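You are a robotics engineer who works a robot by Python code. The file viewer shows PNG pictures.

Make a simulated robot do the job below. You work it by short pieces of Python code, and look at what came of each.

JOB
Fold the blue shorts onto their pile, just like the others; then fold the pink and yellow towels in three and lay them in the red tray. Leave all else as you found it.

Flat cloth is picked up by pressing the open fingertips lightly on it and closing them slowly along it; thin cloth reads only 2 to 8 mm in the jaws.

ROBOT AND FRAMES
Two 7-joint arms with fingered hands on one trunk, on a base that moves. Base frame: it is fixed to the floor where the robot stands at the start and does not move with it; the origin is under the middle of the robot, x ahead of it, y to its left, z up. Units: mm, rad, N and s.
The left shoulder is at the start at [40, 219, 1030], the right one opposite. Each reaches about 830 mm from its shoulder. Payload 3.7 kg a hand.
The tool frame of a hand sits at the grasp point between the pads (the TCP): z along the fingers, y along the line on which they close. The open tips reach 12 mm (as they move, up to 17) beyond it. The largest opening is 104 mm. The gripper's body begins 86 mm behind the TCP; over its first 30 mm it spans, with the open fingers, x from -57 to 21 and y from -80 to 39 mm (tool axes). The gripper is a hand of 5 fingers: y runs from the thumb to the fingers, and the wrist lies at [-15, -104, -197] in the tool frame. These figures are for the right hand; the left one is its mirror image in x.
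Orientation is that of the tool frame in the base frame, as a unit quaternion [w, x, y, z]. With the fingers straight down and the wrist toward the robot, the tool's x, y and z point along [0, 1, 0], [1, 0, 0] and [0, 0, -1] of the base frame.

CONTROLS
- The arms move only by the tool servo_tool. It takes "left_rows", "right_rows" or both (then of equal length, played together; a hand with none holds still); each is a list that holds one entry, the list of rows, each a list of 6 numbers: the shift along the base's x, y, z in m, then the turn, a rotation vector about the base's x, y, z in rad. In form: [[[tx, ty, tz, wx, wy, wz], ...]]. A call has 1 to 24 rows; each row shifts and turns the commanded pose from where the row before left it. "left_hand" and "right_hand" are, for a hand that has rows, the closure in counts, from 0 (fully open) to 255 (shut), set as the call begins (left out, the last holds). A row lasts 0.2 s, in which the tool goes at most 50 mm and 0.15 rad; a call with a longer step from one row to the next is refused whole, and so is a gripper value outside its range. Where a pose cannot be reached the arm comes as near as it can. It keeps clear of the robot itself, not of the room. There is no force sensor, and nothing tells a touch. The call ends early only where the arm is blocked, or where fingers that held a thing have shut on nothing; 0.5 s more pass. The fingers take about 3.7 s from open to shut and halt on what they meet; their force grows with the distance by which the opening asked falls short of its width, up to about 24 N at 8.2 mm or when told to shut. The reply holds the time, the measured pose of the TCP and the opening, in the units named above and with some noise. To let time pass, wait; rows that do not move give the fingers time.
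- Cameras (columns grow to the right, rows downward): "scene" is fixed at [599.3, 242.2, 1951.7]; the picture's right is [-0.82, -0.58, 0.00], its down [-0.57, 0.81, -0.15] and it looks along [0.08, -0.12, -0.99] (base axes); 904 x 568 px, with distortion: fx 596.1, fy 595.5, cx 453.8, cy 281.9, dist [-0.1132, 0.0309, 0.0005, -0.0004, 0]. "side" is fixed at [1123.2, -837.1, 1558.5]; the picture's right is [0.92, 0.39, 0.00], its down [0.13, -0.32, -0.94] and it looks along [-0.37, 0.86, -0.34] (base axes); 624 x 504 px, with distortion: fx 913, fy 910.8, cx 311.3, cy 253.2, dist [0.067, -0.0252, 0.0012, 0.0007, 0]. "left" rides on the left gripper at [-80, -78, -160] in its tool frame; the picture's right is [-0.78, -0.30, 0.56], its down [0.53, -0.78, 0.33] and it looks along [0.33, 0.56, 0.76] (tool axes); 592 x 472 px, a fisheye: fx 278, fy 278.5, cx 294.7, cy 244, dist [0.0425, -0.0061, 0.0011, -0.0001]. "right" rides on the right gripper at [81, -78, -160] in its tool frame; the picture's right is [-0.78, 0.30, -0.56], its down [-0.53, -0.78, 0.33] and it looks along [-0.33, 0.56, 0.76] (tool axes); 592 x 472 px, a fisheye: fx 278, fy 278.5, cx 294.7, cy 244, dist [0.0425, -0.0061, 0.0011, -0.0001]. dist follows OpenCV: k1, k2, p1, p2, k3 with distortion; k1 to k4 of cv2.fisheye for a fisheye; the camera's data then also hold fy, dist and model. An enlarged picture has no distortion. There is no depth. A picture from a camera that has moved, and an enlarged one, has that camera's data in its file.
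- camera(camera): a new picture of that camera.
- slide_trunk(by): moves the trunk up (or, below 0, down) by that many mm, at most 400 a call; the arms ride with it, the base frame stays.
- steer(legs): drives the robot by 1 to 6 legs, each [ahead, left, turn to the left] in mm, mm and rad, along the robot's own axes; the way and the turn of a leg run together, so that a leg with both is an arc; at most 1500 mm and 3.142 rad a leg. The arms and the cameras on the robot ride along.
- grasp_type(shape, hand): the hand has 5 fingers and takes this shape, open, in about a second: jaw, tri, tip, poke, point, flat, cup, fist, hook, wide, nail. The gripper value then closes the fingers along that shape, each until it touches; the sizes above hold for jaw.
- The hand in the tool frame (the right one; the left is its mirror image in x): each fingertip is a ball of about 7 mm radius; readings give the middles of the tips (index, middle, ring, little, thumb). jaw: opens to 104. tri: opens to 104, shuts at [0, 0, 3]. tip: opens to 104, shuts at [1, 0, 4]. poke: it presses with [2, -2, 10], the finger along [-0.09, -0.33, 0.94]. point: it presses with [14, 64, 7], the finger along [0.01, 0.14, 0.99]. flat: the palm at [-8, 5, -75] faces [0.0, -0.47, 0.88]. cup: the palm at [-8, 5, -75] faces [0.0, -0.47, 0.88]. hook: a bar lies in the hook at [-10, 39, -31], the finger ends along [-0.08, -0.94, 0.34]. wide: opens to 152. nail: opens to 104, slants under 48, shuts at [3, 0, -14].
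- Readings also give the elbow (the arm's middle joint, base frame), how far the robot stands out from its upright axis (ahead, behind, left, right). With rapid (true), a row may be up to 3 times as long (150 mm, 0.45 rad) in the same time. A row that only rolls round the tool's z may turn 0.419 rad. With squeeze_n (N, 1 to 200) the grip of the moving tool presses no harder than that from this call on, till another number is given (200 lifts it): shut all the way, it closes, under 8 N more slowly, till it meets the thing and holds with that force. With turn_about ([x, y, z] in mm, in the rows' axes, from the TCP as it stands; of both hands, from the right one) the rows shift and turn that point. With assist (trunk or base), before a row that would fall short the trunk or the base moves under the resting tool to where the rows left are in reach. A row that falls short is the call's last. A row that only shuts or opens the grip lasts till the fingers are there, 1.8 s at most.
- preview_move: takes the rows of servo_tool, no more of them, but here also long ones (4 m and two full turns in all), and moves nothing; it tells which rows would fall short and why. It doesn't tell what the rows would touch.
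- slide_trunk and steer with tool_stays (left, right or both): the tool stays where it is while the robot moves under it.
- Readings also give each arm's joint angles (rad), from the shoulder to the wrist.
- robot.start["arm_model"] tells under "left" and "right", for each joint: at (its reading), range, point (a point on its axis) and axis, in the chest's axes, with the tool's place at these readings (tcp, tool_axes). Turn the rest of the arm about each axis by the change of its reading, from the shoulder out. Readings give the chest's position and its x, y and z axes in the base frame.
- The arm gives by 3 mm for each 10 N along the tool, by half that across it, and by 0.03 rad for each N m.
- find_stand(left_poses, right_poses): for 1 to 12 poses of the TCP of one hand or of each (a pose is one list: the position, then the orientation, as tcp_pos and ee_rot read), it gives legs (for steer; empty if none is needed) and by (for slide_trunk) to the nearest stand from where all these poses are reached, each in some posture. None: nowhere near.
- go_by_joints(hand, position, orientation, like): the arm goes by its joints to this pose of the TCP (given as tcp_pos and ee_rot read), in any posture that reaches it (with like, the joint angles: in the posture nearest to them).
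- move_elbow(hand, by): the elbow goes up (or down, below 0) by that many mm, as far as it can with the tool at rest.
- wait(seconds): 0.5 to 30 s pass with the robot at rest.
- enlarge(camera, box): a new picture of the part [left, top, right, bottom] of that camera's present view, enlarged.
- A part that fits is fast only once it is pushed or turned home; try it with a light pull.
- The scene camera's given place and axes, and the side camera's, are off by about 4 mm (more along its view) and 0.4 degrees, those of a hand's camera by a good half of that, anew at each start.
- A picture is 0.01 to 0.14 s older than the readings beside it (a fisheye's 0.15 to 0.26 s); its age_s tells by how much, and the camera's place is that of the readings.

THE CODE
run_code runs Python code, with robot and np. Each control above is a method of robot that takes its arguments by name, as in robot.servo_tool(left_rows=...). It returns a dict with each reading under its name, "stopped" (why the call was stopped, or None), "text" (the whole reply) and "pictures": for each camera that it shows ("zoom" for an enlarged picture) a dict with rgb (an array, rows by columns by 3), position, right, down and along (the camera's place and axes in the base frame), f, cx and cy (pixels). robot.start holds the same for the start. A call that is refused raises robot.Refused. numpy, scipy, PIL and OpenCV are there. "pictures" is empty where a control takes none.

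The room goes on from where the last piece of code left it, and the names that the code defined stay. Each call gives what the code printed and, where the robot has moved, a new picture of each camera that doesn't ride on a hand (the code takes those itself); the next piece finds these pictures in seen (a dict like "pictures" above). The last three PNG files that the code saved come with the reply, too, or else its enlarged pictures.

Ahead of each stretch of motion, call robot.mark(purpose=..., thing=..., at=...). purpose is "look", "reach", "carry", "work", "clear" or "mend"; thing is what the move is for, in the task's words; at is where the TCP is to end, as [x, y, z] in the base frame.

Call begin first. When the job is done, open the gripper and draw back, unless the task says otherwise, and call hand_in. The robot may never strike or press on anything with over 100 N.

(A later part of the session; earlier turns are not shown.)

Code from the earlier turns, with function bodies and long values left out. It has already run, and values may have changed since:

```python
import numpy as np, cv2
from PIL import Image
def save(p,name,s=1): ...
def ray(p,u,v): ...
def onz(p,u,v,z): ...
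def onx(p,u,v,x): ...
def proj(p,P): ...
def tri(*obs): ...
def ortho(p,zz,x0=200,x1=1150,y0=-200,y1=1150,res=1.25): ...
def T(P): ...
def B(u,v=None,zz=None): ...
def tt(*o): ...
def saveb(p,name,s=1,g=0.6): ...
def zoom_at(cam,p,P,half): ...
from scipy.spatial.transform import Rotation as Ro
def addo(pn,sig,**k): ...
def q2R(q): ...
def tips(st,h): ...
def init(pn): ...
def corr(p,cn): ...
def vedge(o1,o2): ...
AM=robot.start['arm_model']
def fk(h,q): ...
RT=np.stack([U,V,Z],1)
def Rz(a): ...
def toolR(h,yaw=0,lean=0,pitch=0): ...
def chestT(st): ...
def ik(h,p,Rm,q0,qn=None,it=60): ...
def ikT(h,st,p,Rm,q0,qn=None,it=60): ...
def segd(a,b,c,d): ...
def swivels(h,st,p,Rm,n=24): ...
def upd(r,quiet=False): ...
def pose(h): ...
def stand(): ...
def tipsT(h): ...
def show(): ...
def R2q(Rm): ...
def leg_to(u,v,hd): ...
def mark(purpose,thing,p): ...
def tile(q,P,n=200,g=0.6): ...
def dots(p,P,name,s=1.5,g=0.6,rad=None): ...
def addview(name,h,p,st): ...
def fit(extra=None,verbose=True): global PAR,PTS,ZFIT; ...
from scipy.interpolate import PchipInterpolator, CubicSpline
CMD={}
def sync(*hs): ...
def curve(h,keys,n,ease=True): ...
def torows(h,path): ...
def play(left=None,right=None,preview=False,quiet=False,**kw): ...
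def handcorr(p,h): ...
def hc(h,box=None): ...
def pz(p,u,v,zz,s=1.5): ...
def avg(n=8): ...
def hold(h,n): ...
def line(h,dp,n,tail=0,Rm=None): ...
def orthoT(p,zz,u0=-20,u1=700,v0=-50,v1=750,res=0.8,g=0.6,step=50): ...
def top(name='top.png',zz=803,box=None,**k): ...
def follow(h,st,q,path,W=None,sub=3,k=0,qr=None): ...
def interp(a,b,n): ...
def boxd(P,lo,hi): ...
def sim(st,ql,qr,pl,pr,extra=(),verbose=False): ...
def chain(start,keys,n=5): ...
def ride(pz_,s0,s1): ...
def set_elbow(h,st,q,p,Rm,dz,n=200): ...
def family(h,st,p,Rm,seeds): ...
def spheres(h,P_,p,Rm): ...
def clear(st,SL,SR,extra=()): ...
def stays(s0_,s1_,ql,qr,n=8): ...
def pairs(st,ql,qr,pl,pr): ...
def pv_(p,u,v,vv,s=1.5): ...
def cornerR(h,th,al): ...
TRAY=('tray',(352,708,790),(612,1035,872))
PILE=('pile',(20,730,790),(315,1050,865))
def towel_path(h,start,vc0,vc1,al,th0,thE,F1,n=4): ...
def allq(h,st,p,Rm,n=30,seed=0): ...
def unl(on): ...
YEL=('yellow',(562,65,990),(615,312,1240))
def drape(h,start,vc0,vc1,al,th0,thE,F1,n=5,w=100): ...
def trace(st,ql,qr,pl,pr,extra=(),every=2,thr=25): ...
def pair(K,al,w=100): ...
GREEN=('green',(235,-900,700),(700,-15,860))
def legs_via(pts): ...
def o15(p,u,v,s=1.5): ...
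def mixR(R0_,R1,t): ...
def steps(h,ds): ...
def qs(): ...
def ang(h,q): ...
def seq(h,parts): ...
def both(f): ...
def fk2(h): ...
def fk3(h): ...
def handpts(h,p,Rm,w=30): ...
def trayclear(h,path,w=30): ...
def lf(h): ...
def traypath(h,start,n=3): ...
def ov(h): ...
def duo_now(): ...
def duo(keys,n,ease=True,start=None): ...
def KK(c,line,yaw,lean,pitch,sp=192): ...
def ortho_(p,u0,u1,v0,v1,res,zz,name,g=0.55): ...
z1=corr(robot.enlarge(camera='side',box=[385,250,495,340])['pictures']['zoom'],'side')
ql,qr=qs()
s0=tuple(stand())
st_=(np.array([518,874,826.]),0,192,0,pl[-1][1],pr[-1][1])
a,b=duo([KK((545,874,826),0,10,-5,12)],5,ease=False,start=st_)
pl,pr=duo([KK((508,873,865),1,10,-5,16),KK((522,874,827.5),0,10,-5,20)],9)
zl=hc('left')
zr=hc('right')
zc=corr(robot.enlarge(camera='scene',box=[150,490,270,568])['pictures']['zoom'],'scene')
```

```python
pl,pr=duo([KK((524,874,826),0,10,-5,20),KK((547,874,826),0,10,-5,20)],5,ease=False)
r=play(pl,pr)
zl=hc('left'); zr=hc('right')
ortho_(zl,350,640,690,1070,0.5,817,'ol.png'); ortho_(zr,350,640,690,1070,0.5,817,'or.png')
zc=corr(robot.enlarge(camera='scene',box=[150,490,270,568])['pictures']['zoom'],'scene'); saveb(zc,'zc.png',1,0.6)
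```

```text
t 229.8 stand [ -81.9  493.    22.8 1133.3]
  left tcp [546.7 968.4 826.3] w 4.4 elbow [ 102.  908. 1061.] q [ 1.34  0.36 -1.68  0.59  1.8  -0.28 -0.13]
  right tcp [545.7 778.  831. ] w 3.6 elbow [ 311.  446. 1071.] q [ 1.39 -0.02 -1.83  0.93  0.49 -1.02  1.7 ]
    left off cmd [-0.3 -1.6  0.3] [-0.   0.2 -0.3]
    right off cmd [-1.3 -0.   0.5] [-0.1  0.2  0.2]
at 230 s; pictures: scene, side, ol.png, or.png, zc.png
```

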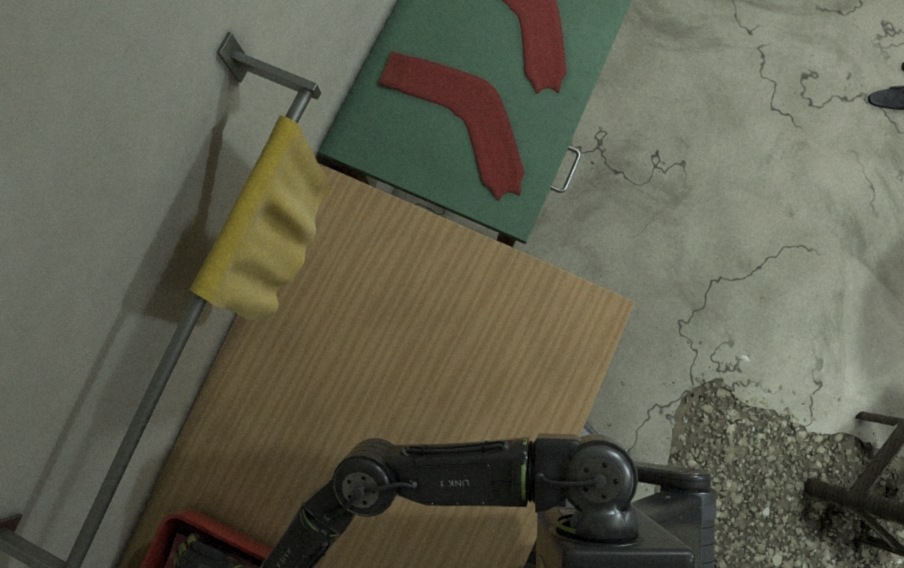

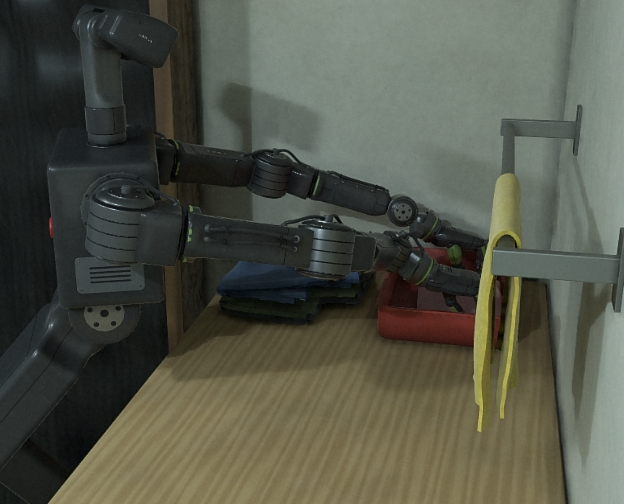

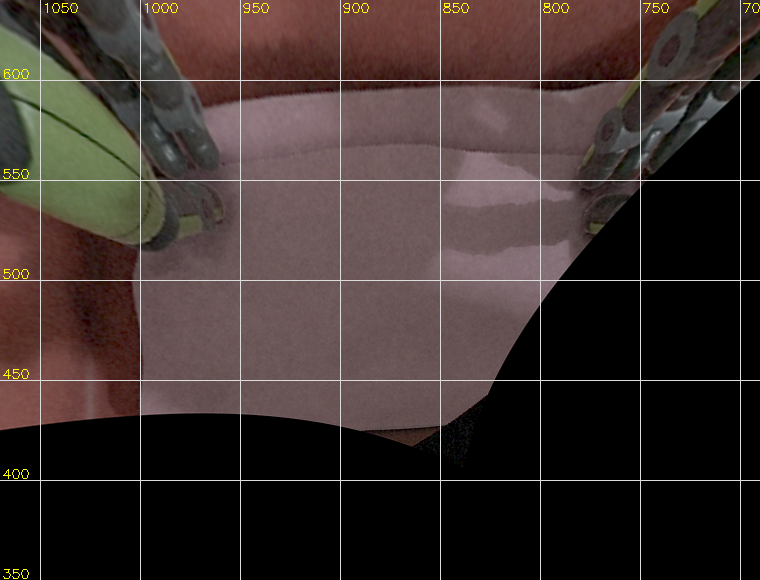

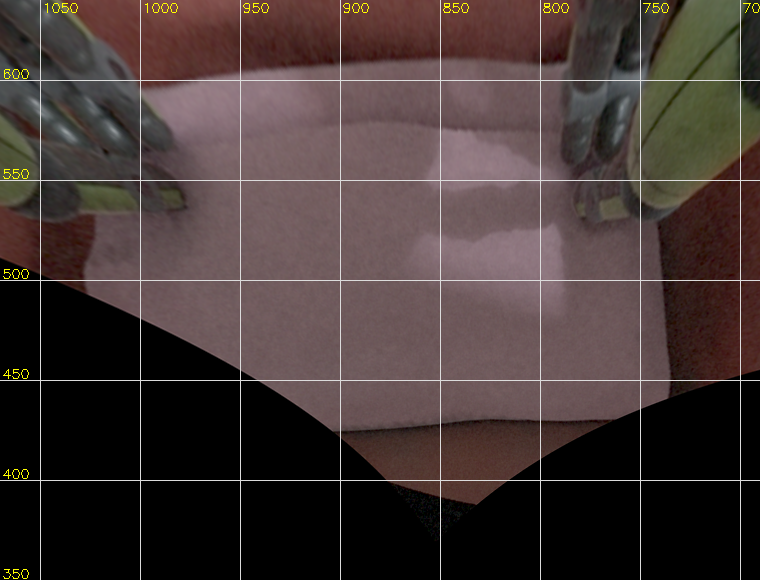

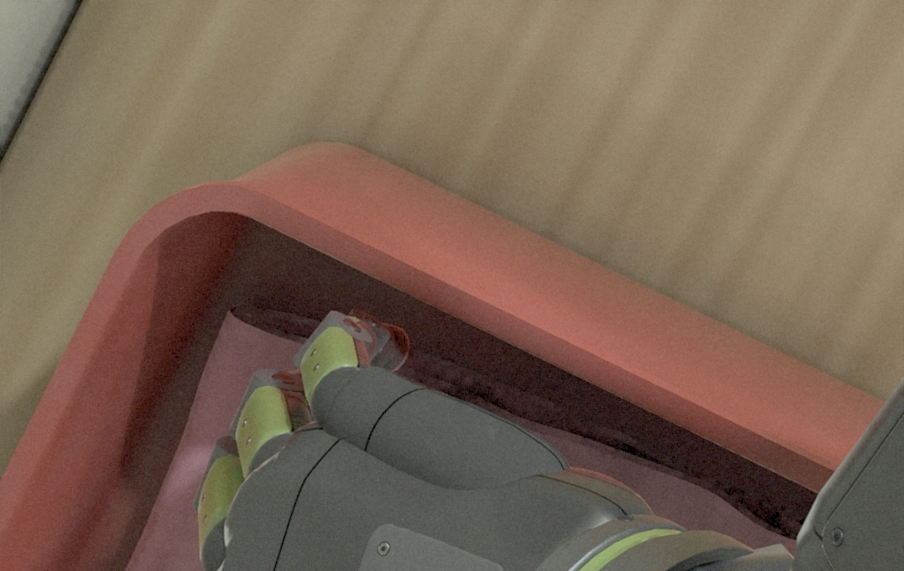

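```python
ql,qr=qs(); s0=tuple(stand())
pl,pr=duo([KK((540,872,865),0,10,-6,22),KK((505,845,925),8,16,-8,28,200)],7)
a,b,w_,e_=sim(s0,ql,qr,pl,pr,extra=[PILE,YEL]); print(w_,e_,trayclear('left',pl,10),trayclear('right',pr,10))
for sY in [(-120,305,0,s0[3]),(-125,305,-5,s0[3]),(-130,300,-8,s0[3])]:
    for t in np.linspace(0,1,5)[1:]:
        st=tuple(np.array(s0)*(1-t)+np.array(sY)*t); a_,b_=ride(pl[-1],s0,st),ride(pr[-1],s0,st)
        w=sim(st,a,b,[a_],[b_],extra=[TRAY,PILE,YEL])[2]; print('  ',a_[0].round(),b_[0].round(),{k:v for k,v in w.items() if v<60})
    CL,CR=cornerR('left',30,68),cornerR('right',30,68)
    l2=chain(a_,[((490,400,975),mixR(a_[1],CL,0.6)),((530,355,1003),CL),((564,340,1003),CL),((564,292,1003),CL)],6)
    r2=chain(b_,[((480,90,975),mixR(b_[1],CR,0.6)),((530,40,1008),CR),((568,45,1008),CR),((568,90,1008),CR)],6)
    print(sY,np.degrees(Ro.from_matrix(CL@a_[1].T).magnitude()),sim(sY,a,b,l2,r2,extra=[TRAY,PILE,YEL,GREEN]))
```

```text
{'door': 29, 'wall': 25, 'table': 113, 'rail': 175, 'arms': 18, 'chest': 141, 'pile': 85, 'yellow': 153, 'err': 0, 'liml': 59, 'limr': 40} (array([  20.,  988., 1100.]), array([ 351.,  371., 1124.])) 18 18
   [524. 838. 925.] [532. 638. 930.] {'arms': 39, 'tray': 42, 'err': 0}
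   [550. 728. 925.] [538. 528. 930.] {'arms': 39, 'tray': 42, 'err': 0}
   [570. 615. 925.] [538. 417. 930.] {'arms': 39, 'yellow': 46, 'err': 0}
   [583. 499. 925.] [532. 305. 930.] {'arms': 39, 'yellow': 17, 'err': 0}
(-120, 305, 0, np.float64(1133.3)) 115.08084725033184 (array([ 0.99597113,  0.36923514, -1.01177368,  1.13849477,  2.18747796,
       -0.24569842,  0.97626182]), array([ 1.02906199,  0.70216715, -0.97623502,  0.93867176,  2.70111697,
       -0.70475402,  0.58193949]), {'door': 232, 'wall': 93, 'table': 109, 'rail': 143, 'arms': 99, 'chest': 152, 'tray': 124, 'pile': 54, 'yellow': -10, 'green': 66, 'err': -8, 'liml': 64, 'limr': 11}, (array([179., 622., 979.]), array([ 142., -107., 1013.])))
   [531. 824. 925.] [534. 624. 930.] {'arms': 39, 'tray': 42, 'err': 0}
   [561. 699. 925.] [541. 500. 930.] {'arms': 39, 'tray': 42, 'err': 0}
   [582. 570. 925.] [537. 375. 930.] {'arms': 39, 'yellow': 17, 'err': 0}
   [592. 437. 925.] [524. 249. 930.] {'arms': 39, 'yellow': 24, 'err': 0}
(-125, 305, -5, np.float64(1133.3)) 115.42053119935063 (array([ 0.97587276,  0.5030239 , -1.02103213,  1.22743284,  2.22038292,
       -0.18766278,  0.99855461]), array([ 1.1242863 ,  0.52018533, -1.03340042,  0.73425323,  2.69642368,
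       -0.79013941,  0.54897944]), {'door': 236, 'wall': 83, 'table': 111, 'rail': 143, 'arms': 98, 'chest': 167, 'tray': 122, 'pile': 55, 'yellow': -10, 'green': 66, 'err': -1, 'liml': 61, 'limr': 14}, (array([188., 635., 983.]), array([ 142.,  -82., 1020.])))
   [534. 815. 925.] [535. 615. 930.] {'arms': 39, 'tray': 42, 'err': 0}
   [566. 679. 925.] [540. 481. 930.] {'arms': 39, 'tray': 43, 'err': 0}
   [586. 538. 925.] [534. 345. 930.] {'arms': 39, 'yellow': 20, 'err': 0}
   [593. 394. 925.] [516. 210. 930.] {'arms': 39, 'yellow': 33, 'err': 0}
(-130, 300, -8, np.float64(1133.3)) 115.69016676803409 (array([ 0.96752781,  0.59145384, -1.03111841,  1.26794698,  2.33798462,
       -0.16247526,  0.92126663]), array([ 1.17092673,  0.37095391, -1.00087137,  0.55638357,  2.63595409,
       -0.86662891,  0.53069157]), {'door': 237, 'wall': 79, 'table': 118, 'rail': 143, 'arms': 97, 'chest': 165, 'tray': 122, 'pile': 60, 'yellow': -10, 'green': 66, 'err': -1, 'liml': 49, 'limr': 16}, (array([191., 640., 988.]), array([ 144.,  -61., 1026.])))
at 230 s; pictures: none, as the robot has not moved
```

```python
pl,pr=duo([KK((538,870,868),0,10,-6,22),KK((505,835,925),6,14,-8,26,200),KK((450,740,950),14,20,-14,30,215)],10)
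a,b,w_,e_=sim(s0,ql,qr,pl,pr,extra=[PILE,YEL]); print(w_,e_,trayclear('left',pl,30),trayclear('right',pr,30))
for sY,al in [((-118,303,0,s0[3]),68),((-118,303,0,s0[3]),62),((-118,303,3,s0[3]),65)]:
    for t in np.linspace(0,1,5)[1:]:
        st=tuple(np.array(s0)*(1-t)+np.array(sY)*t); a_,b_=ride(pl[-1],s0,st),ride(pr[-1],s0,st)
        w=sim(st,a,b,[a_],[b_],extra=[TRAY,PILE,YEL])[2]; print('  ',a_[0].round(),b_[0].round(),{k:v for k,v in w.items() if v<60})
    CL,CR=cornerR('left',30,al),cornerR('right',30,al)
    l2=chain(a_,[((490,385,975),mixR(a_[1],CL,0.6)),((530,350,1003),CL),((564,338,1003),CL),((564,292,1003),CL)],6)
    r2=chain(b_,[((480,100,975),mixR(b_[1],CR,0.6)),((530,45,1008),CR),((568,47,1008),CR),((568,90,1008),CR)],6)
    print(sY,al,np.degrees(Ro.from_matrix(CL@a_[1].T).magnitude()),sim(sY,a,b,l2,r2,extra=[TRAY,PILE,YEL,GREEN])[2]); trace(sY,a,b,l2,r2,every=6)
print(np.array(AM['right']['range']).round(2).tolist())
```

```text
{'door': 9, 'wall': 10, 'table': 117, 'rail': 165, 'arms': 19, 'chest': 142, 'pile': 87, 'yellow': 138, 'err': 0, 'liml': 53, 'limr': 41} (array([ -11., 1003., 1102.]), array([ 349.,  230., 1134.])) 17 20
   [447. 745. 950.] [478. 532. 955.] {'door': 59, 'err': 0, 'limr': 49}
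   [465. 642. 950.] [475. 428. 955.] {'err': 0, 'limr': 49}
   [478. 537. 950.] [466. 323. 955.] {'err': 0, 'limr': 49}
   [485. 431. 950.] [452. 218. 955.] {'err': 0, 'limr': 49}
(-118, 303, 0, np.float64(1133.3)) 68 110.77913186671995 {'door': 235, 'wall': 93, 'table': 131, 'rail': 143, 'arms': 142, 'chest': 181, 'tray': 151, 'pile': 145, 'yellow': -10, 'green': 66, 'err': -13, 'liml': 38, 'limr': 2}
[490. 385. 975.] [ 1.3   0.85 -1.52  1.65  0.9  -0.2   1.97] [ 138.  747. 1076.] | [ 1.89  0.97 -2.36  1.62  1.08  0.23  2.08] [ 107. -172. 1180.] 0 {}
[ 530.  350. 1003.] [ 1.43  0.64 -1.86  1.37  1.27  0.36  2.44] [ 183.  697. 1091.] | [ 1.74  0.77 -2.55  1.1   1.13  0.94  2.96] [ 157. -129. 1156.] 1 {}
[ 564.  338. 1003.] [ 1.47  0.52 -1.95  1.17  1.2   0.42  2.63] [ 205.  662. 1098.] | [ 1.67  0.67 -2.55  0.95  1.2   0.96  2.98] [ 178. -105. 1143.] 13 {}
[ 564.  292. 1003.] [ 1.42  0.44 -1.85  1.15  1.28  0.34  2.49] [ 213.  638. 1084.] | [ 1.68  0.61 -2.55  0.97  1.23  0.92  2.98] [ 189.  -88. 1147.] 1 {}
   [447. 745. 950.] [478. 532. 955.] {'door': 59, 'err': 0, 'limr': 49}
   [465. 642. 950.] [475. 428. 955.] {'err': 0, 'limr': 49}
   [478. 537. 950.] [466. 323. 955.] {'err': 0, 'limr': 49}
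   [485. 431. 950.] [452. 218. 955.] {'err': 0, 'limr': 49}
(-118, 303, 0, np.float64(1133.3)) 62 115.58069763515539 {'door': 232, 'wall': 95, 'table': 116, 'rail': 162, 'arms': 144, 'chest': 172, 'tray': 133, 'pile': 100, 'yellow': -11, 'green': 59, 'err': -6, 'liml': 41, 'limr': 2}
[490. 385. 975.] [ 1.2   0.85 -1.42  1.66  0.76 -0.18  2.09] [ 132.  747. 1056.] | [ 1.67  1.06 -2.07  1.62  0.86  0.16  2.22] [  93. -184. 1141.] 0 {}
[ 530.  350. 1003.] [ 1.15  0.65 -1.45  1.39  1.11  0.23  2.43] [ 164.  697. 1028.] | [ 1.59  0.86 -2.24  1.15  1.02  0.83  2.96] [ 140. -148. 1125.] 0 {}
[ 564.  338. 1003.] [ 1.25  0.54 -1.59  1.19  1.05  0.31  2.59] [ 190.  667. 1046.] | [ 1.65  0.66 -2.55  0.95  1.3   0.98  2.98] [ 180. -102. 1137.] 6 {}
[ 564.  292. 1003.] [ 1.19  0.44 -1.47  1.17  1.09  0.22  2.45] [ 197.  638. 1026.] | [ 1.67  0.61 -2.55  1.01  1.37  0.93  2.91] [ 189.  -89. 1143.] 0 {}
   [443. 752. 950.] [477. 540. 955.] {'door': 53, 'err': 0, 'limr': 49}
   [459. 657. 950.] [474. 443. 955.] {'err': 0, 'limr': 49}
   [470. 560. 950.] [467. 345. 955.] {'err': 0, 'limr': 49}
   [477. 462. 950.] [455. 248. 955.] {'err': 0, 'limr': 49}
(-118, 303, 3, np.float64(1133.3)) 65 113.14805895426993 {'door': 219, 'wall': 94, 'table': 123, 'rail': 152, 'arms': 143, 'chest': 171, 'tray': 148, 'pile': 134, 'yellow': -10, 'green': 63, 'err': -5, 'liml': 36, 'limr': 2}
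[490. 385. 975.] [ 1.27  0.77 -1.48  1.62  0.86 -0.22  2.  ] [ 130.  742. 1065.] | [ 1.79  1.11 -2.22  1.65  0.89  0.21  2.19] [ 102. -183. 1155.] 0 {}
[ 530.  350. 1003.] [ 1.37  0.57 -1.78  1.32  1.25  0.35  2.45] [ 173.  691. 1074.] | [ 1.68  0.92 -2.37  1.18  1.03  0.86  2.94] [ 149. -148. 1141.] 0 {}
[ 564.  338. 1003.] [ 1.42  0.43 -1.88  1.11  1.17  0.42  2.64] [ 195.  655. 1083.] | [ 1.68  0.75 -2.55  0.99  1.22  0.97  2.97] [ 184. -110. 1143.] 5 {}
[ 564.  292. 1003.] [ 1.37  0.35 -1.79  1.09  1.24  0.35  2.52] [ 203.  629. 1070.] | [ 1.7   0.7  -2.55  1.06  1.29  0.91  2.91] [ 193.  -97. 1150.] 0 {}
[[-1.15, 2.97], [-0.4, 2.57], [-2.57, 2.57], [0.03, 2.51], [-2.86, 2.86], [-2.01, 2.01], [-3.0, 3.0]]
at 230 s; pictures: none, as the robot has not moved
```

```python
def fkT(h,st,q):
    Rc,tc=chestT(st); p,Rm,P_,A_=fk(h,np.array(q)); return Rc@p+tc,Rc@Rm
def jblend(h,st,q0,q1,n,bow=(0,0,0)):
    out=[]
    for s in np.arange(1,n+1)/n:
        s2=0.6*s+0.4*(0.5-0.5*np.cos(np.pi*s)); p,Rm=fkT(h,st,q0+(q1-q0)*s2); out.append((p+np.array(bow)*np.sin(np.pi*s2),Rm))
    return out
pl=curve('left',[((542,966,862),toolR('left',10,-6,21)),((515,940,915),toolR('left',16,-8,18))],8)
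pr=curve('right',[((538,775,872),toolR('right',10,-6,20)),((455,680,940),toolR('right',20,-22,10))],8)
a,b,w_,e_=sim(s0,ql,qr,pl,pr,extra=[PILE,YEL]); print(w_,e_,trayclear('left',pl,30),trayclear('right',pr,30),a.round(2),b.round(2))
sY=(-118,303,0,s0[3])
for t in np.linspace(0,1,5)[1:]:
    st=tuple(np.array(s0)*(1-t)+np.array(sY)*t); a_,b_=ride(pl[-1],s0,st),ride(pr[-1],s0,st)
    w=sim(st,a,b,[a_],[b_],extra=[TRAY,PILE,YEL])[2]; print('  ',a_[0].round(),b_[0].round(),{k:v for k,v in w.items() if v<60})
CL,CR=cornerR('left',30,68),cornerR('right',30,68)
TL,TR=np.array([565,340,1003.]),np.array([567,46,1007.])
qL=follow('left',sY,[0.96,0.5,-0.85,1.1,2.35,-0.5,0.8],[(TL,CL)]*6)[-1]; qR=follow('right',sY,[0.9,0.6,-0.8,0.95,2.5,-0.75,0.7],[(TR,CR)]*6)[-1]
print(qL[0].round(2),qL[2],qR[0].round(2),qR[2])
l2=jblend('left',sY,a,qL[0],20); r2=jblend('right',sY,b,qR[0],20)
print(sim(sY,a,b,l2,r2,extra=[TRAY,PILE,YEL,GREEN])); trace(sY,a,b,l2,r2,extra=[YEL],every=2); print([p.round().tolist() for p,_ in r2[::3]])
```

```text
{'door': 67, 'wall': 46, 'table': 111, 'rail': 168, 'arms': 20, 'chest': 142, 'pile': 84, 'yellow': 138, 'err': 0, 'liml': 50, 'limr': 41} (array([  72.,  954., 1158.]), array([ 355.,  260., 1127.])) 16 20 [ 1.69  0.54 -2.06  1.14  1.17 -0.36  0.97] [ 1.55  0.6  -1.67  1.83  0.72 -0.98  1.67]
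   [547. 831. 915.] [462. 578. 940.] {'tray': 31, 'err': 0, 'liml': 51}
   [574. 718. 915.] [463. 475. 940.] {'tray': 31, 'err': 0, 'liml': 51}
   [593. 602. 915.] [459. 371. 940.] {'err': 0, 'liml': 51}
   [606. 484. 915.] [449. 267. 940.] {'wall': 52, 'err': 0, 'liml': 51}
[ 0.97  0.46 -0.96  1.16  2.28 -0.33  0.89] 1.6126528858240873e-13 [ 0.97  0.68 -0.75  0.83  2.5  -0.87  0.64] 1.9757596609751294e-13
(array([ 0.99671693,  0.48016566, -1.0233507 ,  1.16313065,  2.39897501,
       -0.30205402,  0.81727384]), array([ 0.98868377,  0.69313729, -0.80215405,  0.83335072,  2.55771695,
       -0.85424316,  0.61892326]), {'door': 317, 'wall': 54, 'table': 120, 'rail': 89, 'arms': 112, 'chest': 166, 'tray': 131, 'pile': 78, 'yellow': -7, 'green': 65, 'err': 0, 'liml': 46, 'limr': 30}, (array([170., 653., 986.]), array([ 141., -109., 1006.])))
[598. 455. 909.] [ 1.66  0.52 -2.03  1.14  1.26 -0.34  0.99] [ 205.  664. 1151.] | [ 1.55  0.61 -1.66  1.76  0.85 -0.94  1.63] [ 194.  -82. 1127.] 0 {}
[588. 421. 906.] [ 1.62  0.51 -1.98  1.14  1.39 -0.31  0.99] [ 208.  660. 1141.] | [ 1.55  0.62 -1.64  1.67  1.03 -0.9   1.56] [ 192.  -84. 1125.] 0 {}
[577. 386. 908.] [ 1.57  0.5  -1.91  1.15  1.55 -0.28  0.97] [ 209.  657. 1128.] | [ 1.52  0.63 -1.6   1.57  1.26 -0.85  1.45] [ 190.  -88. 1120.] 0 {}
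[567. 353. 915.] [ 1.5   0.5  -1.8   1.15  1.73 -0.27  0.92] [ 209.  656. 1109.] | [ 1.47  0.65 -1.54  1.45  1.51 -0.82  1.3 ] [ 185.  -93. 1108.] 0 {}
[559. 328. 929.] [ 1.41  0.5  -1.66  1.15  1.89 -0.27  0.87] [ 206.  656. 1086.] | [ 1.39  0.67 -1.43  1.33  1.76 -0.81  1.14] [ 179.  -98. 1090.] 0 {}
[555. 313. 947.] [ 1.31  0.5  -1.51  1.15  2.03 -0.28  0.84] [ 200.  656. 1061.] | [ 1.3   0.68 -1.3   1.21  1.99 -0.82  0.99] [ 172. -103. 1069.] 0 {'yellow': (14, 37)}
[554. 309. 966.] [ 1.21  0.5  -1.36  1.16  2.15 -0.29  0.83] [ 193.  655. 1037.] | [ 1.2   0.69 -1.16  1.09  2.18 -0.83  0.86] [ 163. -106. 1049.] 0 {'yellow': (1, 37)}
[557. 315. 982.] [ 1.13  0.49 -1.22  1.16  2.25 -0.29  0.82] [ 185.  654. 1016.] | [ 1.12  0.7  -1.02  0.99  2.34 -0.84  0.76] [ 155. -107. 1031.] 0 {'yellow': (-2, 39)}
[561. 327. 995.] [ 1.05  0.49 -1.11  1.16  2.34 -0.3   0.82] [177. 654. 999.] | [ 1.04  0.7  -0.9   0.9   2.47 -0.85  0.68] [ 147. -108. 1017.] 0 {'yellow': (-1, 43)}
[ 565.  340. 1003.] [ 1.    0.48 -1.02  1.16  2.4  -0.3   0.82] [170. 653. 986.] | [ 0.99  0.69 -0.8   0.83  2.56 -0.85  0.62] [ 141. -109. 1006.] 0 {'yellow': (0, 43)}
[[453.0, 264.0, 937.0], [462.0, 254.0, 930.0], [473.0, 243.0, 930.0], [490.0, 225.0, 945.0], [516.0, 189.0, 970.0], [544.0, 131.0, 993.0], [563.0, 66.0, 1005.0]]
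at 230 s; pictures: none, as the robot has not moved
```

```python
def repos(path,p0,keys,ts):
    n=len(path); s=np.arange(1,n+1)/n; s2=0.6*s+0.4*(0.5-0.5*np.cos(np.pi*s))
    P=PchipInterpolator([0]+list(ts),np.array([p0]+list(keys),float))(np.clip(s2,0,1)); return [(p,Rm) for p,(_,Rm) in zip(P,path)]
l3=repos(l2,a_[0],[(560,385,960),TL],[0.55,1]); r3=repos(r2,b_[0],[(475,120,965),(520,48,998),TR],[0.5,0.8,1])
print(sim(sY,a,b,l3,r3,extra=[TRAY,PILE,YEL,GREEN])); trace(sY,a,b,l3,r3,extra=[YEL],every=3)
rp=play(pl,pr,preview=True)
if 'every row is in reach' in rp['text']:
    mark('clear','pink towel',(455,680,940))
    r=play(pl,pr,left_hand=165,right_hand=165)
    zl=hc('left'); zr=hc('right')
    saveb(zr,'zr.png',1.5,0.6); ortho_(zl,350,640,690,1070,0.5,817,'ol.png')
```

```text
(array([ 1.03544739,  0.49914128, -1.1044583 ,  1.16309696,  2.57236032,
       -0.27629203,  0.6998704 ]), array([ 1.04474234,  0.72788186, -0.96887405,  0.83335924,  2.73266356,
       -0.8259657 ,  0.54886536]), {'door': 302, 'wall': 55, 'table': 130, 'rail': 96, 'arms': 164, 'chest': 171, 'tray': 133, 'pile': 83, 'yellow': 0, 'green': 65, 'err': 0, 'liml': 29, 'limr': 13}, (array([173., 658., 996.]), array([ 142., -116., 1019.])))
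[591. 460. 923.] [ 1.68  0.57 -2.01  1.17  1.43 -0.33  0.88] [ 198.  676. 1156.] | [ 1.58  0.69 -1.65  1.77  0.98 -0.92  1.56] [ 178. -105. 1133.] 0 {}
[575. 430. 936.] [ 1.61  0.61 -1.87  1.18  1.74 -0.34  0.74] [ 193.  687. 1138.] | [ 1.57  0.8  -1.61  1.64  1.37 -0.85  1.32] [ 158. -130. 1132.] 0 {}
[562. 400. 950.] [ 1.47  0.63 -1.66  1.18  2.01 -0.37  0.66] [ 188.  692. 1106.] | [ 1.48  0.87 -1.49  1.42  1.83 -0.88  0.99] [ 141. -147. 1114.] 0 {}
[560. 376. 966.] [ 1.32  0.61 -1.46  1.14  2.23 -0.39  0.63] [ 185.  687. 1070.] | [ 1.34  0.89 -1.32  1.15  2.22 -0.98  0.73] [ 132. -151. 1088.] 0 {}
[561. 357. 982.] [ 1.19  0.57 -1.3   1.14  2.4  -0.37  0.65] [ 181.  677. 1037.] | [ 1.22  0.84 -1.17  0.91  2.48 -1.03  0.62] [ 137. -140. 1063.] 0 {}
[563. 345. 996.] [ 1.09  0.53 -1.17  1.15  2.52 -0.31  0.69] [ 176.  665. 1010.] | [ 1.1   0.77 -1.04  0.85  2.65 -0.91  0.58] [ 140. -126. 1035.] 0 {'yellow': (10, 43)}
every row is in reach
left fingertips at the last pose, as now bent (base frame): [[722.0, 950.0, 915.0], [715.0, 965.0, 913.0], [707.0, 981.0, 914.0], [699.0, 994.0, 924.0], [703.0, 947.0, 909.0]]
right fingertips at the last pose, as now bent (base frame): [[705.0, 696.0, 940.0], [714.0, 683.0, 934.0], [725.0, 669.0, 932.0], [734.0, 653.0, 937.0], [693.0, 681.0, 936.0]]
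t 232.5 stand [ -81.9  493.    22.8 1134.1]
  left tcp [514.7 938.8 915.3] w 36.8 elbow [  69.  951. 1161.] q [ 1.7   0.53 -2.07  1.14  1.17 -0.36  0.98]
  right tcp [454.6 679.1 940. ] w 35.6 elbow [ 348.  258. 1131.] q [ 1.56  0.6  -1.68  1.82  0.72 -0.97  1.67]
    left off cmd [-0.3 -1.2  0.3] [ 0.3 -0.  -0.1]
    right off cmd [-0.4 -0.9  0. ] [-0.2 -0.  -0.1]
at 233 s; pictures: scene, side, zr.png, ol.png
```

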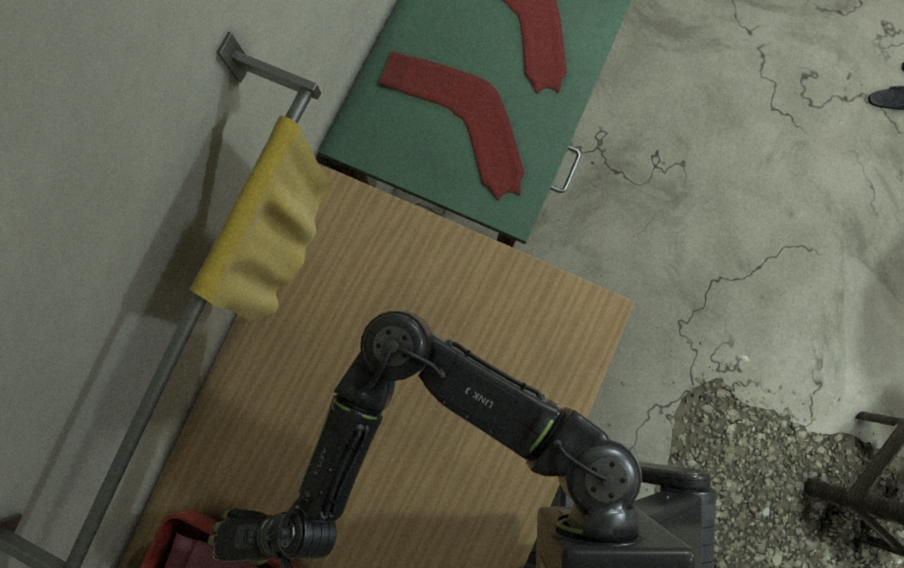

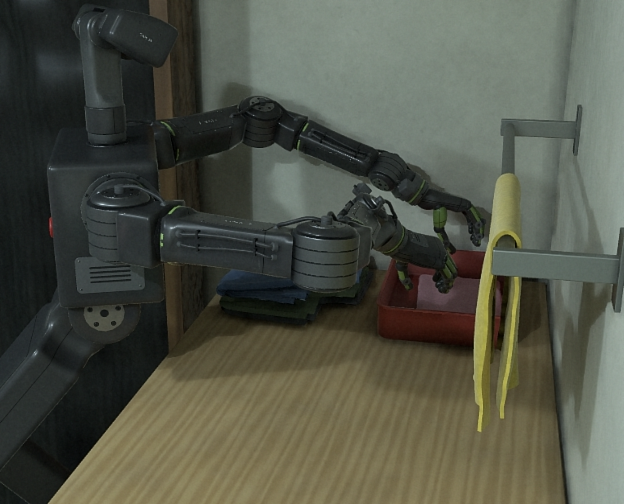

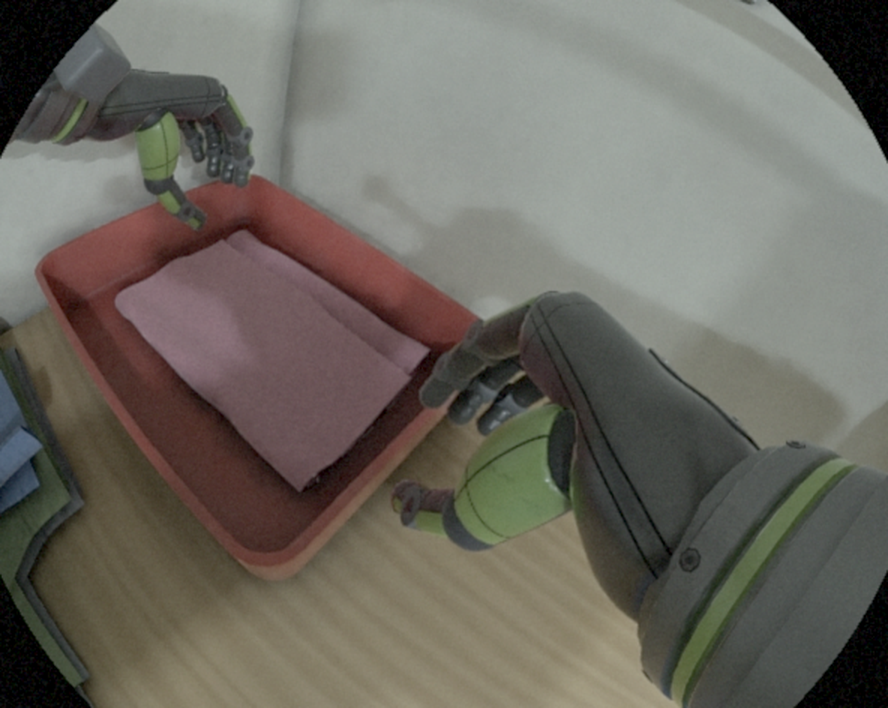

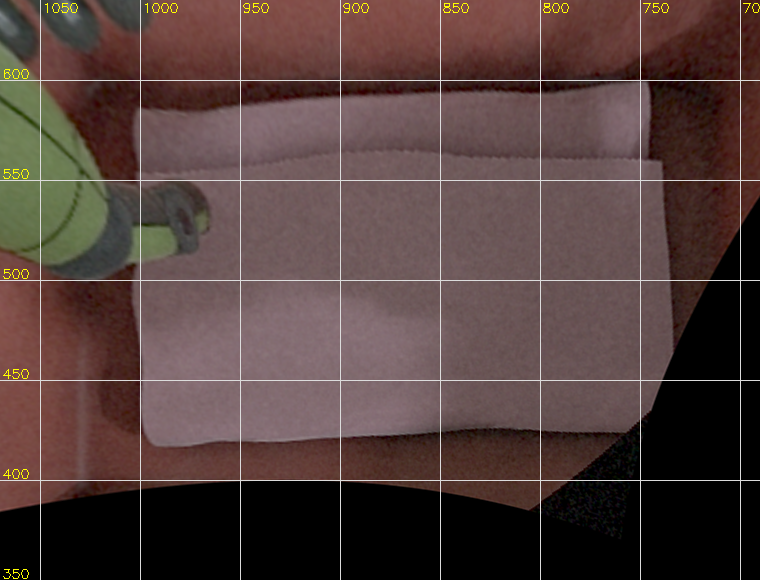

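```python
mark('reach','yellow towel',(568,90,1008))
leg=leg_to(-120,306,0); print(leg)
r=upd(robot.steer(legs=[leg])); sync()
ql,qr=qs(); s0=tuple(stand())
zs=corr(robot.enlarge(camera='scene',box=[170,100,400,340])['pictures']['zoom'],'scene'); saveb(zs,'zs.png',1.3,0.7)
z1=corr(robot.enlarge(camera='side',box=[430,330,560,450])['pictures']['zoom'],'side'); saveb(z1,'z1.png',1,0.6)
zr=hc('right'); saveb(zr,'zr.png',1.5,0.7); zl=hc('left')
```

```text
[-74.77084503326175, -176.94252524178967, -0.39801378228062373]
t 234.7 stand [-1.2990e+02  3.0290e+02 -2.0000e-01  1.1341e+03]
  left tcp [598.6 487.8 915. ] w 36.8 elbow [ 192.  670. 1161.] q [ 1.7   0.53 -2.07  1.13  1.18 -0.36  0.98]
  right tcp [444.4 270.7 940. ] w 35.6 elbow [ 185.  -77. 1130.] q [ 1.56  0.6  -1.68  1.82  0.72 -0.97  1.67]
at 235 s; pictures: scene, side, zs.png, z1.png, zr.png
```

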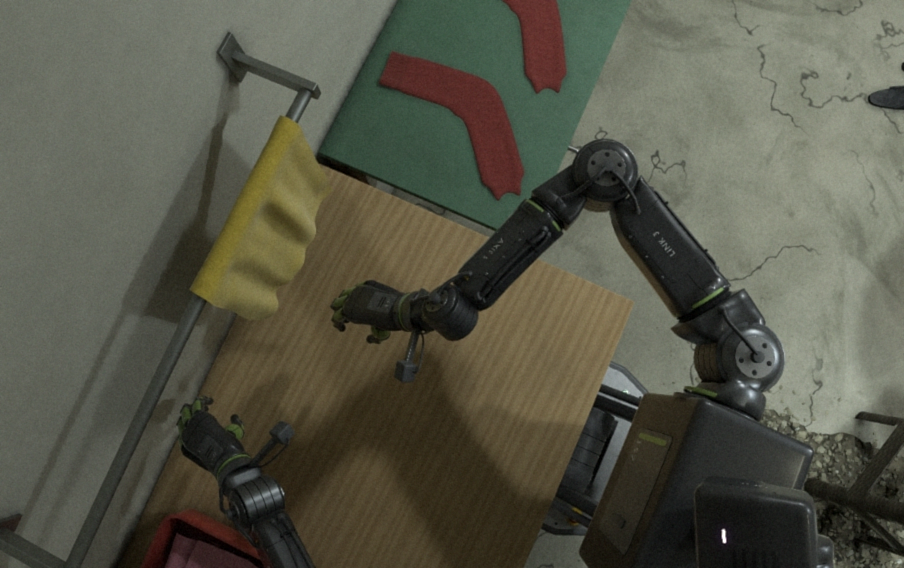

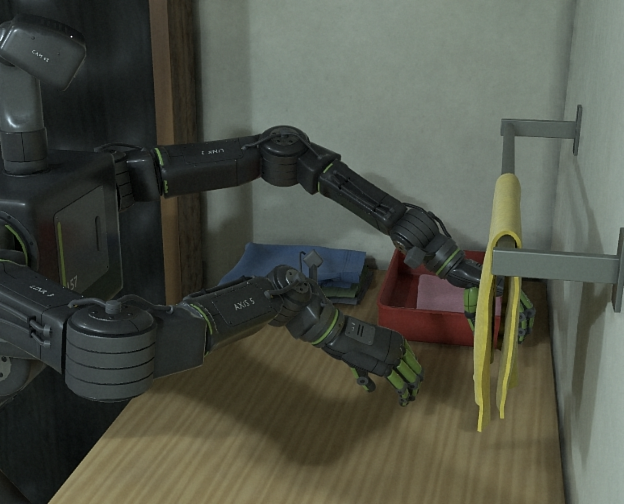

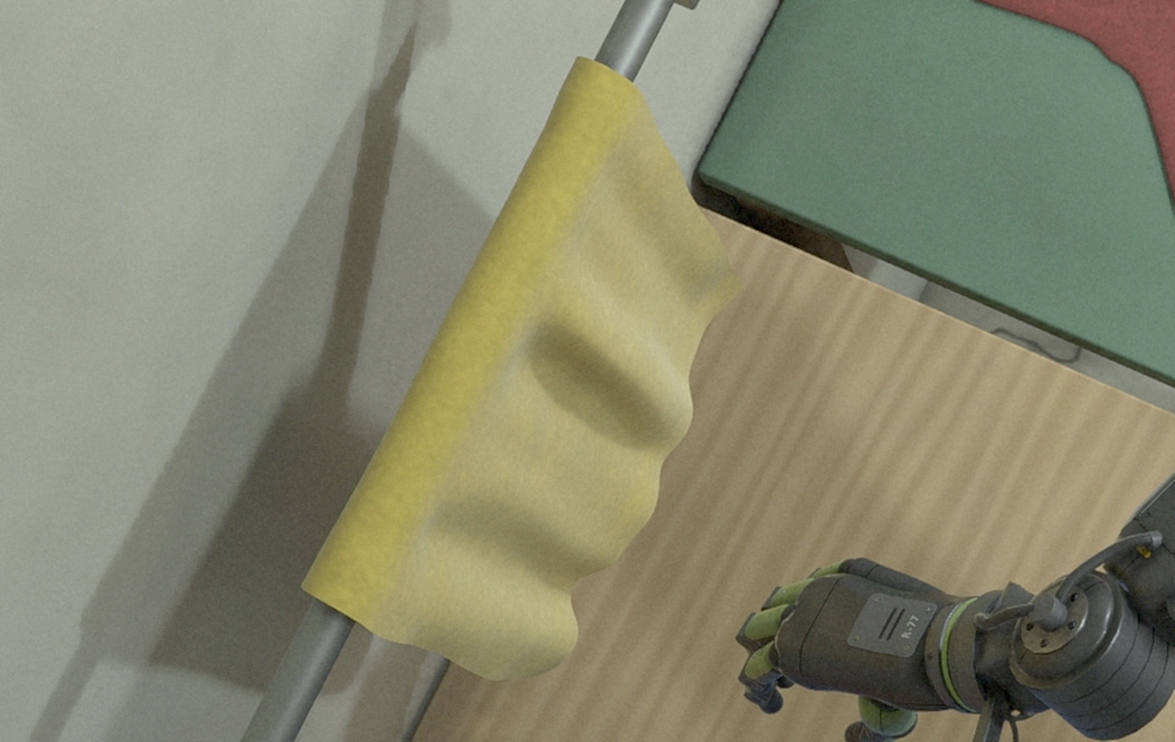

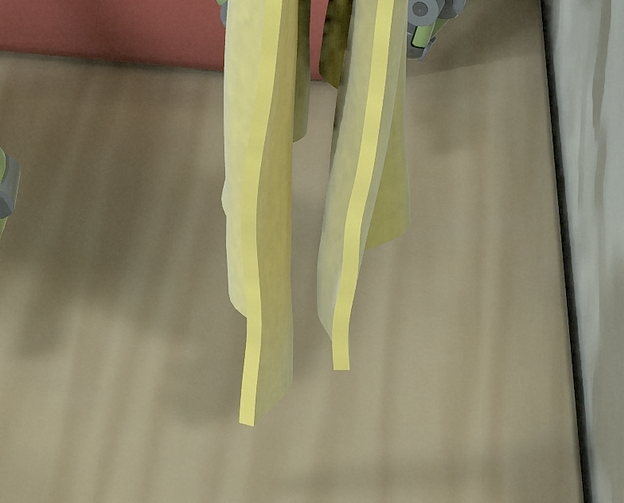

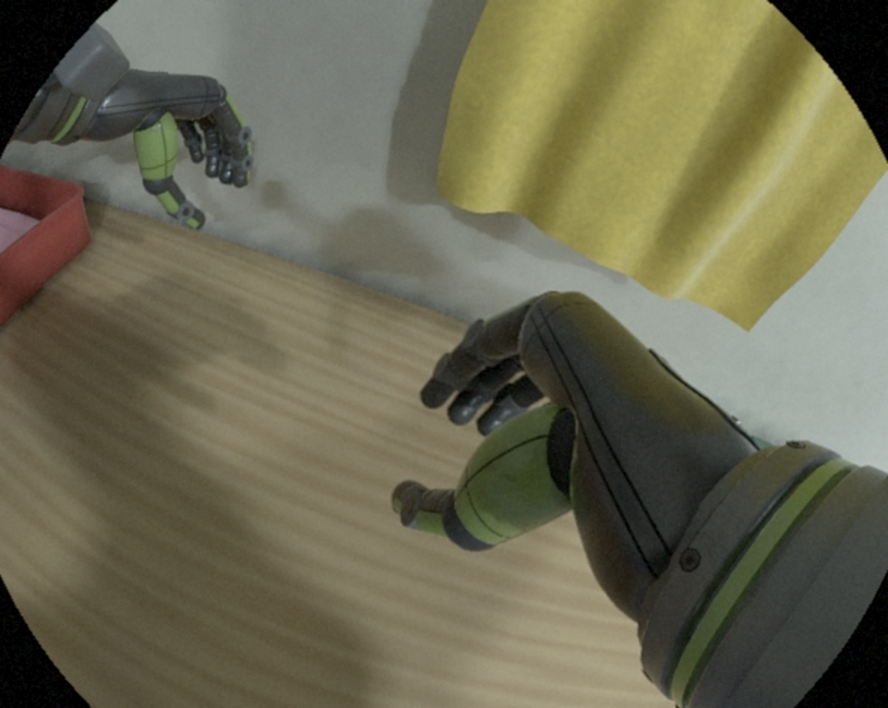

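```python
print('R front',tt((zs,738/1.3,280/1.3),(z1,247,425)),tt((zs,738/1.3,280/1.3),(zr,749/1.5,331/1.5)))
print('R back',[pv_(z1,341,370,vv,1) for vv in (65,72,80)])
print('L front',tt((zs,520/1.3,677/1.3),(zr,440/1.5,192/1.5)),tt((zs,560/1.3,662/1.3),(zr,455/1.5,207/1.5)))
CL,CR=cornerR('left',30,68),cornerR('right',30,65)
TL,TR=np.array([566,345,1003.]),np.array([568,44,1005.])
qL=follow('left',s0,[0.96,0.5,-0.85,1.1,2.35,-0.5,0.8],[(TL,CL)]*6)[-1]; qR=follow('right',s0,[0.9,0.6,-0.8,0.95,2.4,-0.75,0.7],[(TR,CR)]*6)[-1]
print(qL[0].round(2),qL[2],qR[0].round(2),qR[2])
l2=jblend('left',s0,ql,qL[0],22); r2=jblend('right',s0,qr,qR[0],22)
l2[-1]=(TL,CL); r2[-1]=(TR,CR)
l3=repos(l2,CMD['left'][0],[(562,390,960),TL],[0.55,1]); r3=repos(r2,CMD['right'][0],[(475,130,965),(520,52,996),TR],[0.5,0.8,1])
print(sim(s0,ql,qr,l3,r3,extra=[TRAY,PILE,YEL,GREEN])); trace(s0,ql,qr,l3,r3,extra=[YEL],every=3)
rp=play(l3,r3,preview=True)
```

```text
R front (array([575.,  71., 990.]), [2.4, 2.4]) (array([577.,  73., 995.]), [0.6, 0.6])
R back [array([ 597.5,   65. , 1012.7]), array([ 597.7,   72. , 1008.7]), array([ 597.9,   80. , 1004.2])]
L front (array([587., 316., 989.]), [1.9, 1.9]) (array([571., 302., 990.]), [0.3, 0.3])
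[ 0.98  0.43 -0.93  1.08  2.3  -0.38  0.84] 3.546463018392083e-13 [ 0.98  0.61 -0.69  0.73  2.48 -0.89  0.62] 2.1667469113184516e-13
(array([ 1.05195789,  0.47337096, -1.09537333,  1.0808505 ,  2.61128664,
       -0.3264313 ,  0.65282043]), array([ 1.04434667,  0.66027065, -0.91821262,  0.73356458,  2.72679322,
       -0.85173196,  0.53303284]), {'door': 303, 'wall': 61, 'table': 131, 'rail': 99, 'arms': 162, 'chest': 169, 'tray': 136, 'pile': 90, 'yellow': 1, 'green': 60, 'err': 0, 'liml': 25, 'limr': 14}, (array([168., 649., 999.]), array([ 140., -100., 1014.])))
[588. 466. 923.] [ 1.68  0.55 -2.03  1.12  1.46 -0.32  0.83] [ 190.  671. 1156.] | [ 1.58  0.65 -1.66  1.75  0.94 -0.92  1.58] [ 173.  -95. 1134.] 0 {}
[576. 440. 933.] [ 1.61  0.58 -1.89  1.12  1.74 -0.35  0.69] [ 186.  679. 1140.] | [ 1.57  0.74 -1.62  1.64  1.27 -0.85  1.4 ] [ 156. -117. 1134.] 0 {}
[566. 413. 946.] [ 1.5   0.6  -1.7   1.11  1.98 -0.39  0.61] [ 183.  684. 1114.] | [ 1.51  0.82 -1.53  1.46  1.68 -0.84  1.1 ] [ 140. -135. 1120.] 0 {}
[562. 389. 961.] [ 1.38  0.59 -1.51  1.07  2.19 -0.43  0.58] [ 181.  680. 1083.] | [ 1.37  0.85 -1.37  1.22  2.07 -0.91  0.82] [ 129. -143. 1094.] 0 {}
[562. 370. 975.] [ 1.26  0.56 -1.36  1.04  2.36 -0.43  0.59] [ 178.  671. 1053.] | [ 1.25  0.82 -1.2   0.94  2.37 -1.02  0.64] [ 130. -136. 1069.] 0 {}
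[563. 356. 989.] [ 1.16  0.52 -1.23  1.05  2.5  -0.39  0.62] [ 174.  662. 1027.] | [ 1.15  0.75 -1.07  0.8   2.56 -0.99  0.59] [ 135. -122. 1044.] 0 {}
[ 565.  347. 1000.] [ 1.07  0.49 -1.12  1.07  2.59 -0.34  0.65] [ 169.  652. 1005.] | [ 1.07  0.68 -0.95  0.74  2.69 -0.89  0.55] [ 139. -105. 1021.] 0 {'yellow': (3, 43)}
every row is in reach
left fingertips at the last pose, as now bent (base frame): [[900.0, 382.0, 997.0], [895.0, 374.0, 983.0], [887.0, 370.0, 968.0], [878.0, 374.0, 951.0], [854.0, 371.0, 1018.0]]
right fingertips at the last pose, as now bent (base frame): [[958.0, 89.0, 999.0], [950.0, 95.0, 985.0], [941.0, 96.0, 971.0], [935.0, 91.0, 953.0], [911.0, 81.0, 1020.0]]
at 235 s; pictures: scene, side
```

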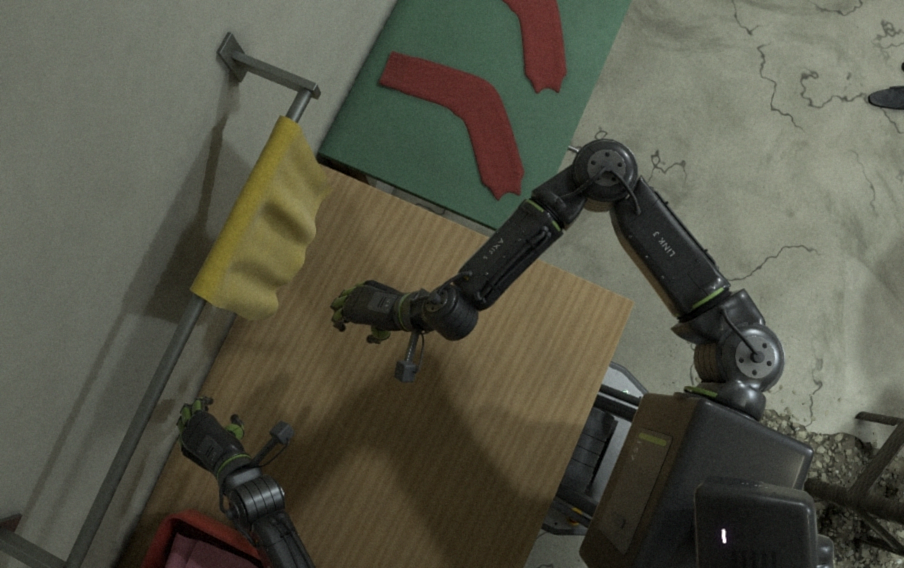

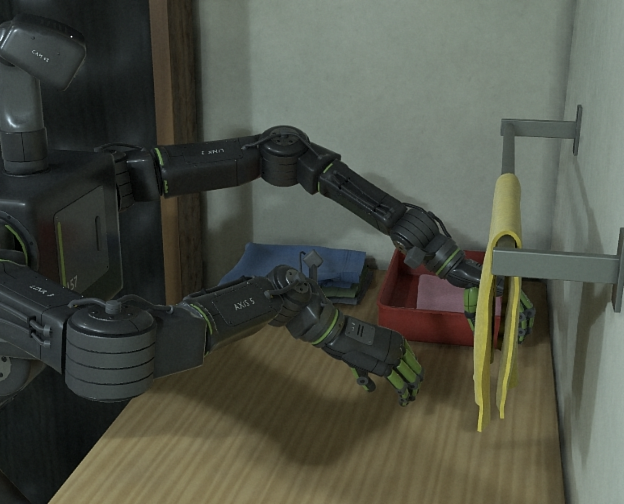

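```python
TL=np.array([574,345,1000.]); TR=np.array([570,44,1001.])
l3=repos(l2,CMD['left'][0],[(568,390,958),TL],[0.55,1]); r3=repos(r2,CMD['right'][0],[(475,130,965),(520,52,994),TR],[0.5,0.8,1])
rp=play(l3,r3,preview=True)
if 'every row is in reach' in rp['text']:
    r=play(l3,r3)
    print(tipsT('left').round(1)); print(tipsT('right').round(1))
    zl=hc('left',[230,200,390,360]); zr=hc('right',[200,200,360,360])
    saveb(zl,'zl.png',1,0.7); saveb(zr,'zr.png',1,0.7)
    zs=corr(robot.enlarge(camera='scene',box=[170,100,400,380])['pictures']['zoom'],'scene'); saveb(zs,'zs.png',1.5,0.7)
```

```text
every row is in reach
left fingertips at the last pose, as now bent (base frame): [[908.0, 384.0, 994.0], [902.0, 376.0, 980.0], [894.0, 372.0, 965.0], [886.0, 376.0, 948.0], [861.0, 373.0, 1015.0]]
right fingertips at the last pose, as now bent (base frame): [[960.0, 89.0, 995.0], [952.0, 95.0, 981.0], [943.0, 97.0, 966.0], [937.0, 91.0, 949.0], [913.0, 82.0, 1016.0]]
t 240.3 stand [-1.299e+02  3.029e+02 -2.000e-01  1.134e+03]
  left tcp [ 573.5  345.3 1000.5] w 36.8 elbow [168. 643. 990.] q [ 1.02  0.44 -1.01  1.06  2.44 -0.36  0.75]
  right tcp [ 569.7   44.8 1000.9] w 35.6 elbow [138. -89. 994.] q [ 0.95  0.62 -0.65  0.77  2.45 -0.88  0.63]
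    left off cmd [-0.5  0.3  0.5] [0.1 0.3 0.1]
    right off cmd [-0.3  0.8 -0.1] [-0.   0.1  0. ]
[[ 598.5  343.2  993.5]
 [ 591.8  337.   980.2]
 [ 582.7  335.1  965.1]
 [ 574.7  341.   948. ]
 [ 550.6  342.4 1015. ]]
[[ 595.1   46.5  994.2]
 [ 587.4   52.9  980.4]
 [ 579.1   56.8  966. ]
 [ 571.5   51.8  948.8]
 [ 546.5   47.8 1016. ]]
at 240 s; pictures: scene, side, zl.png, zr.png, zs.png
```

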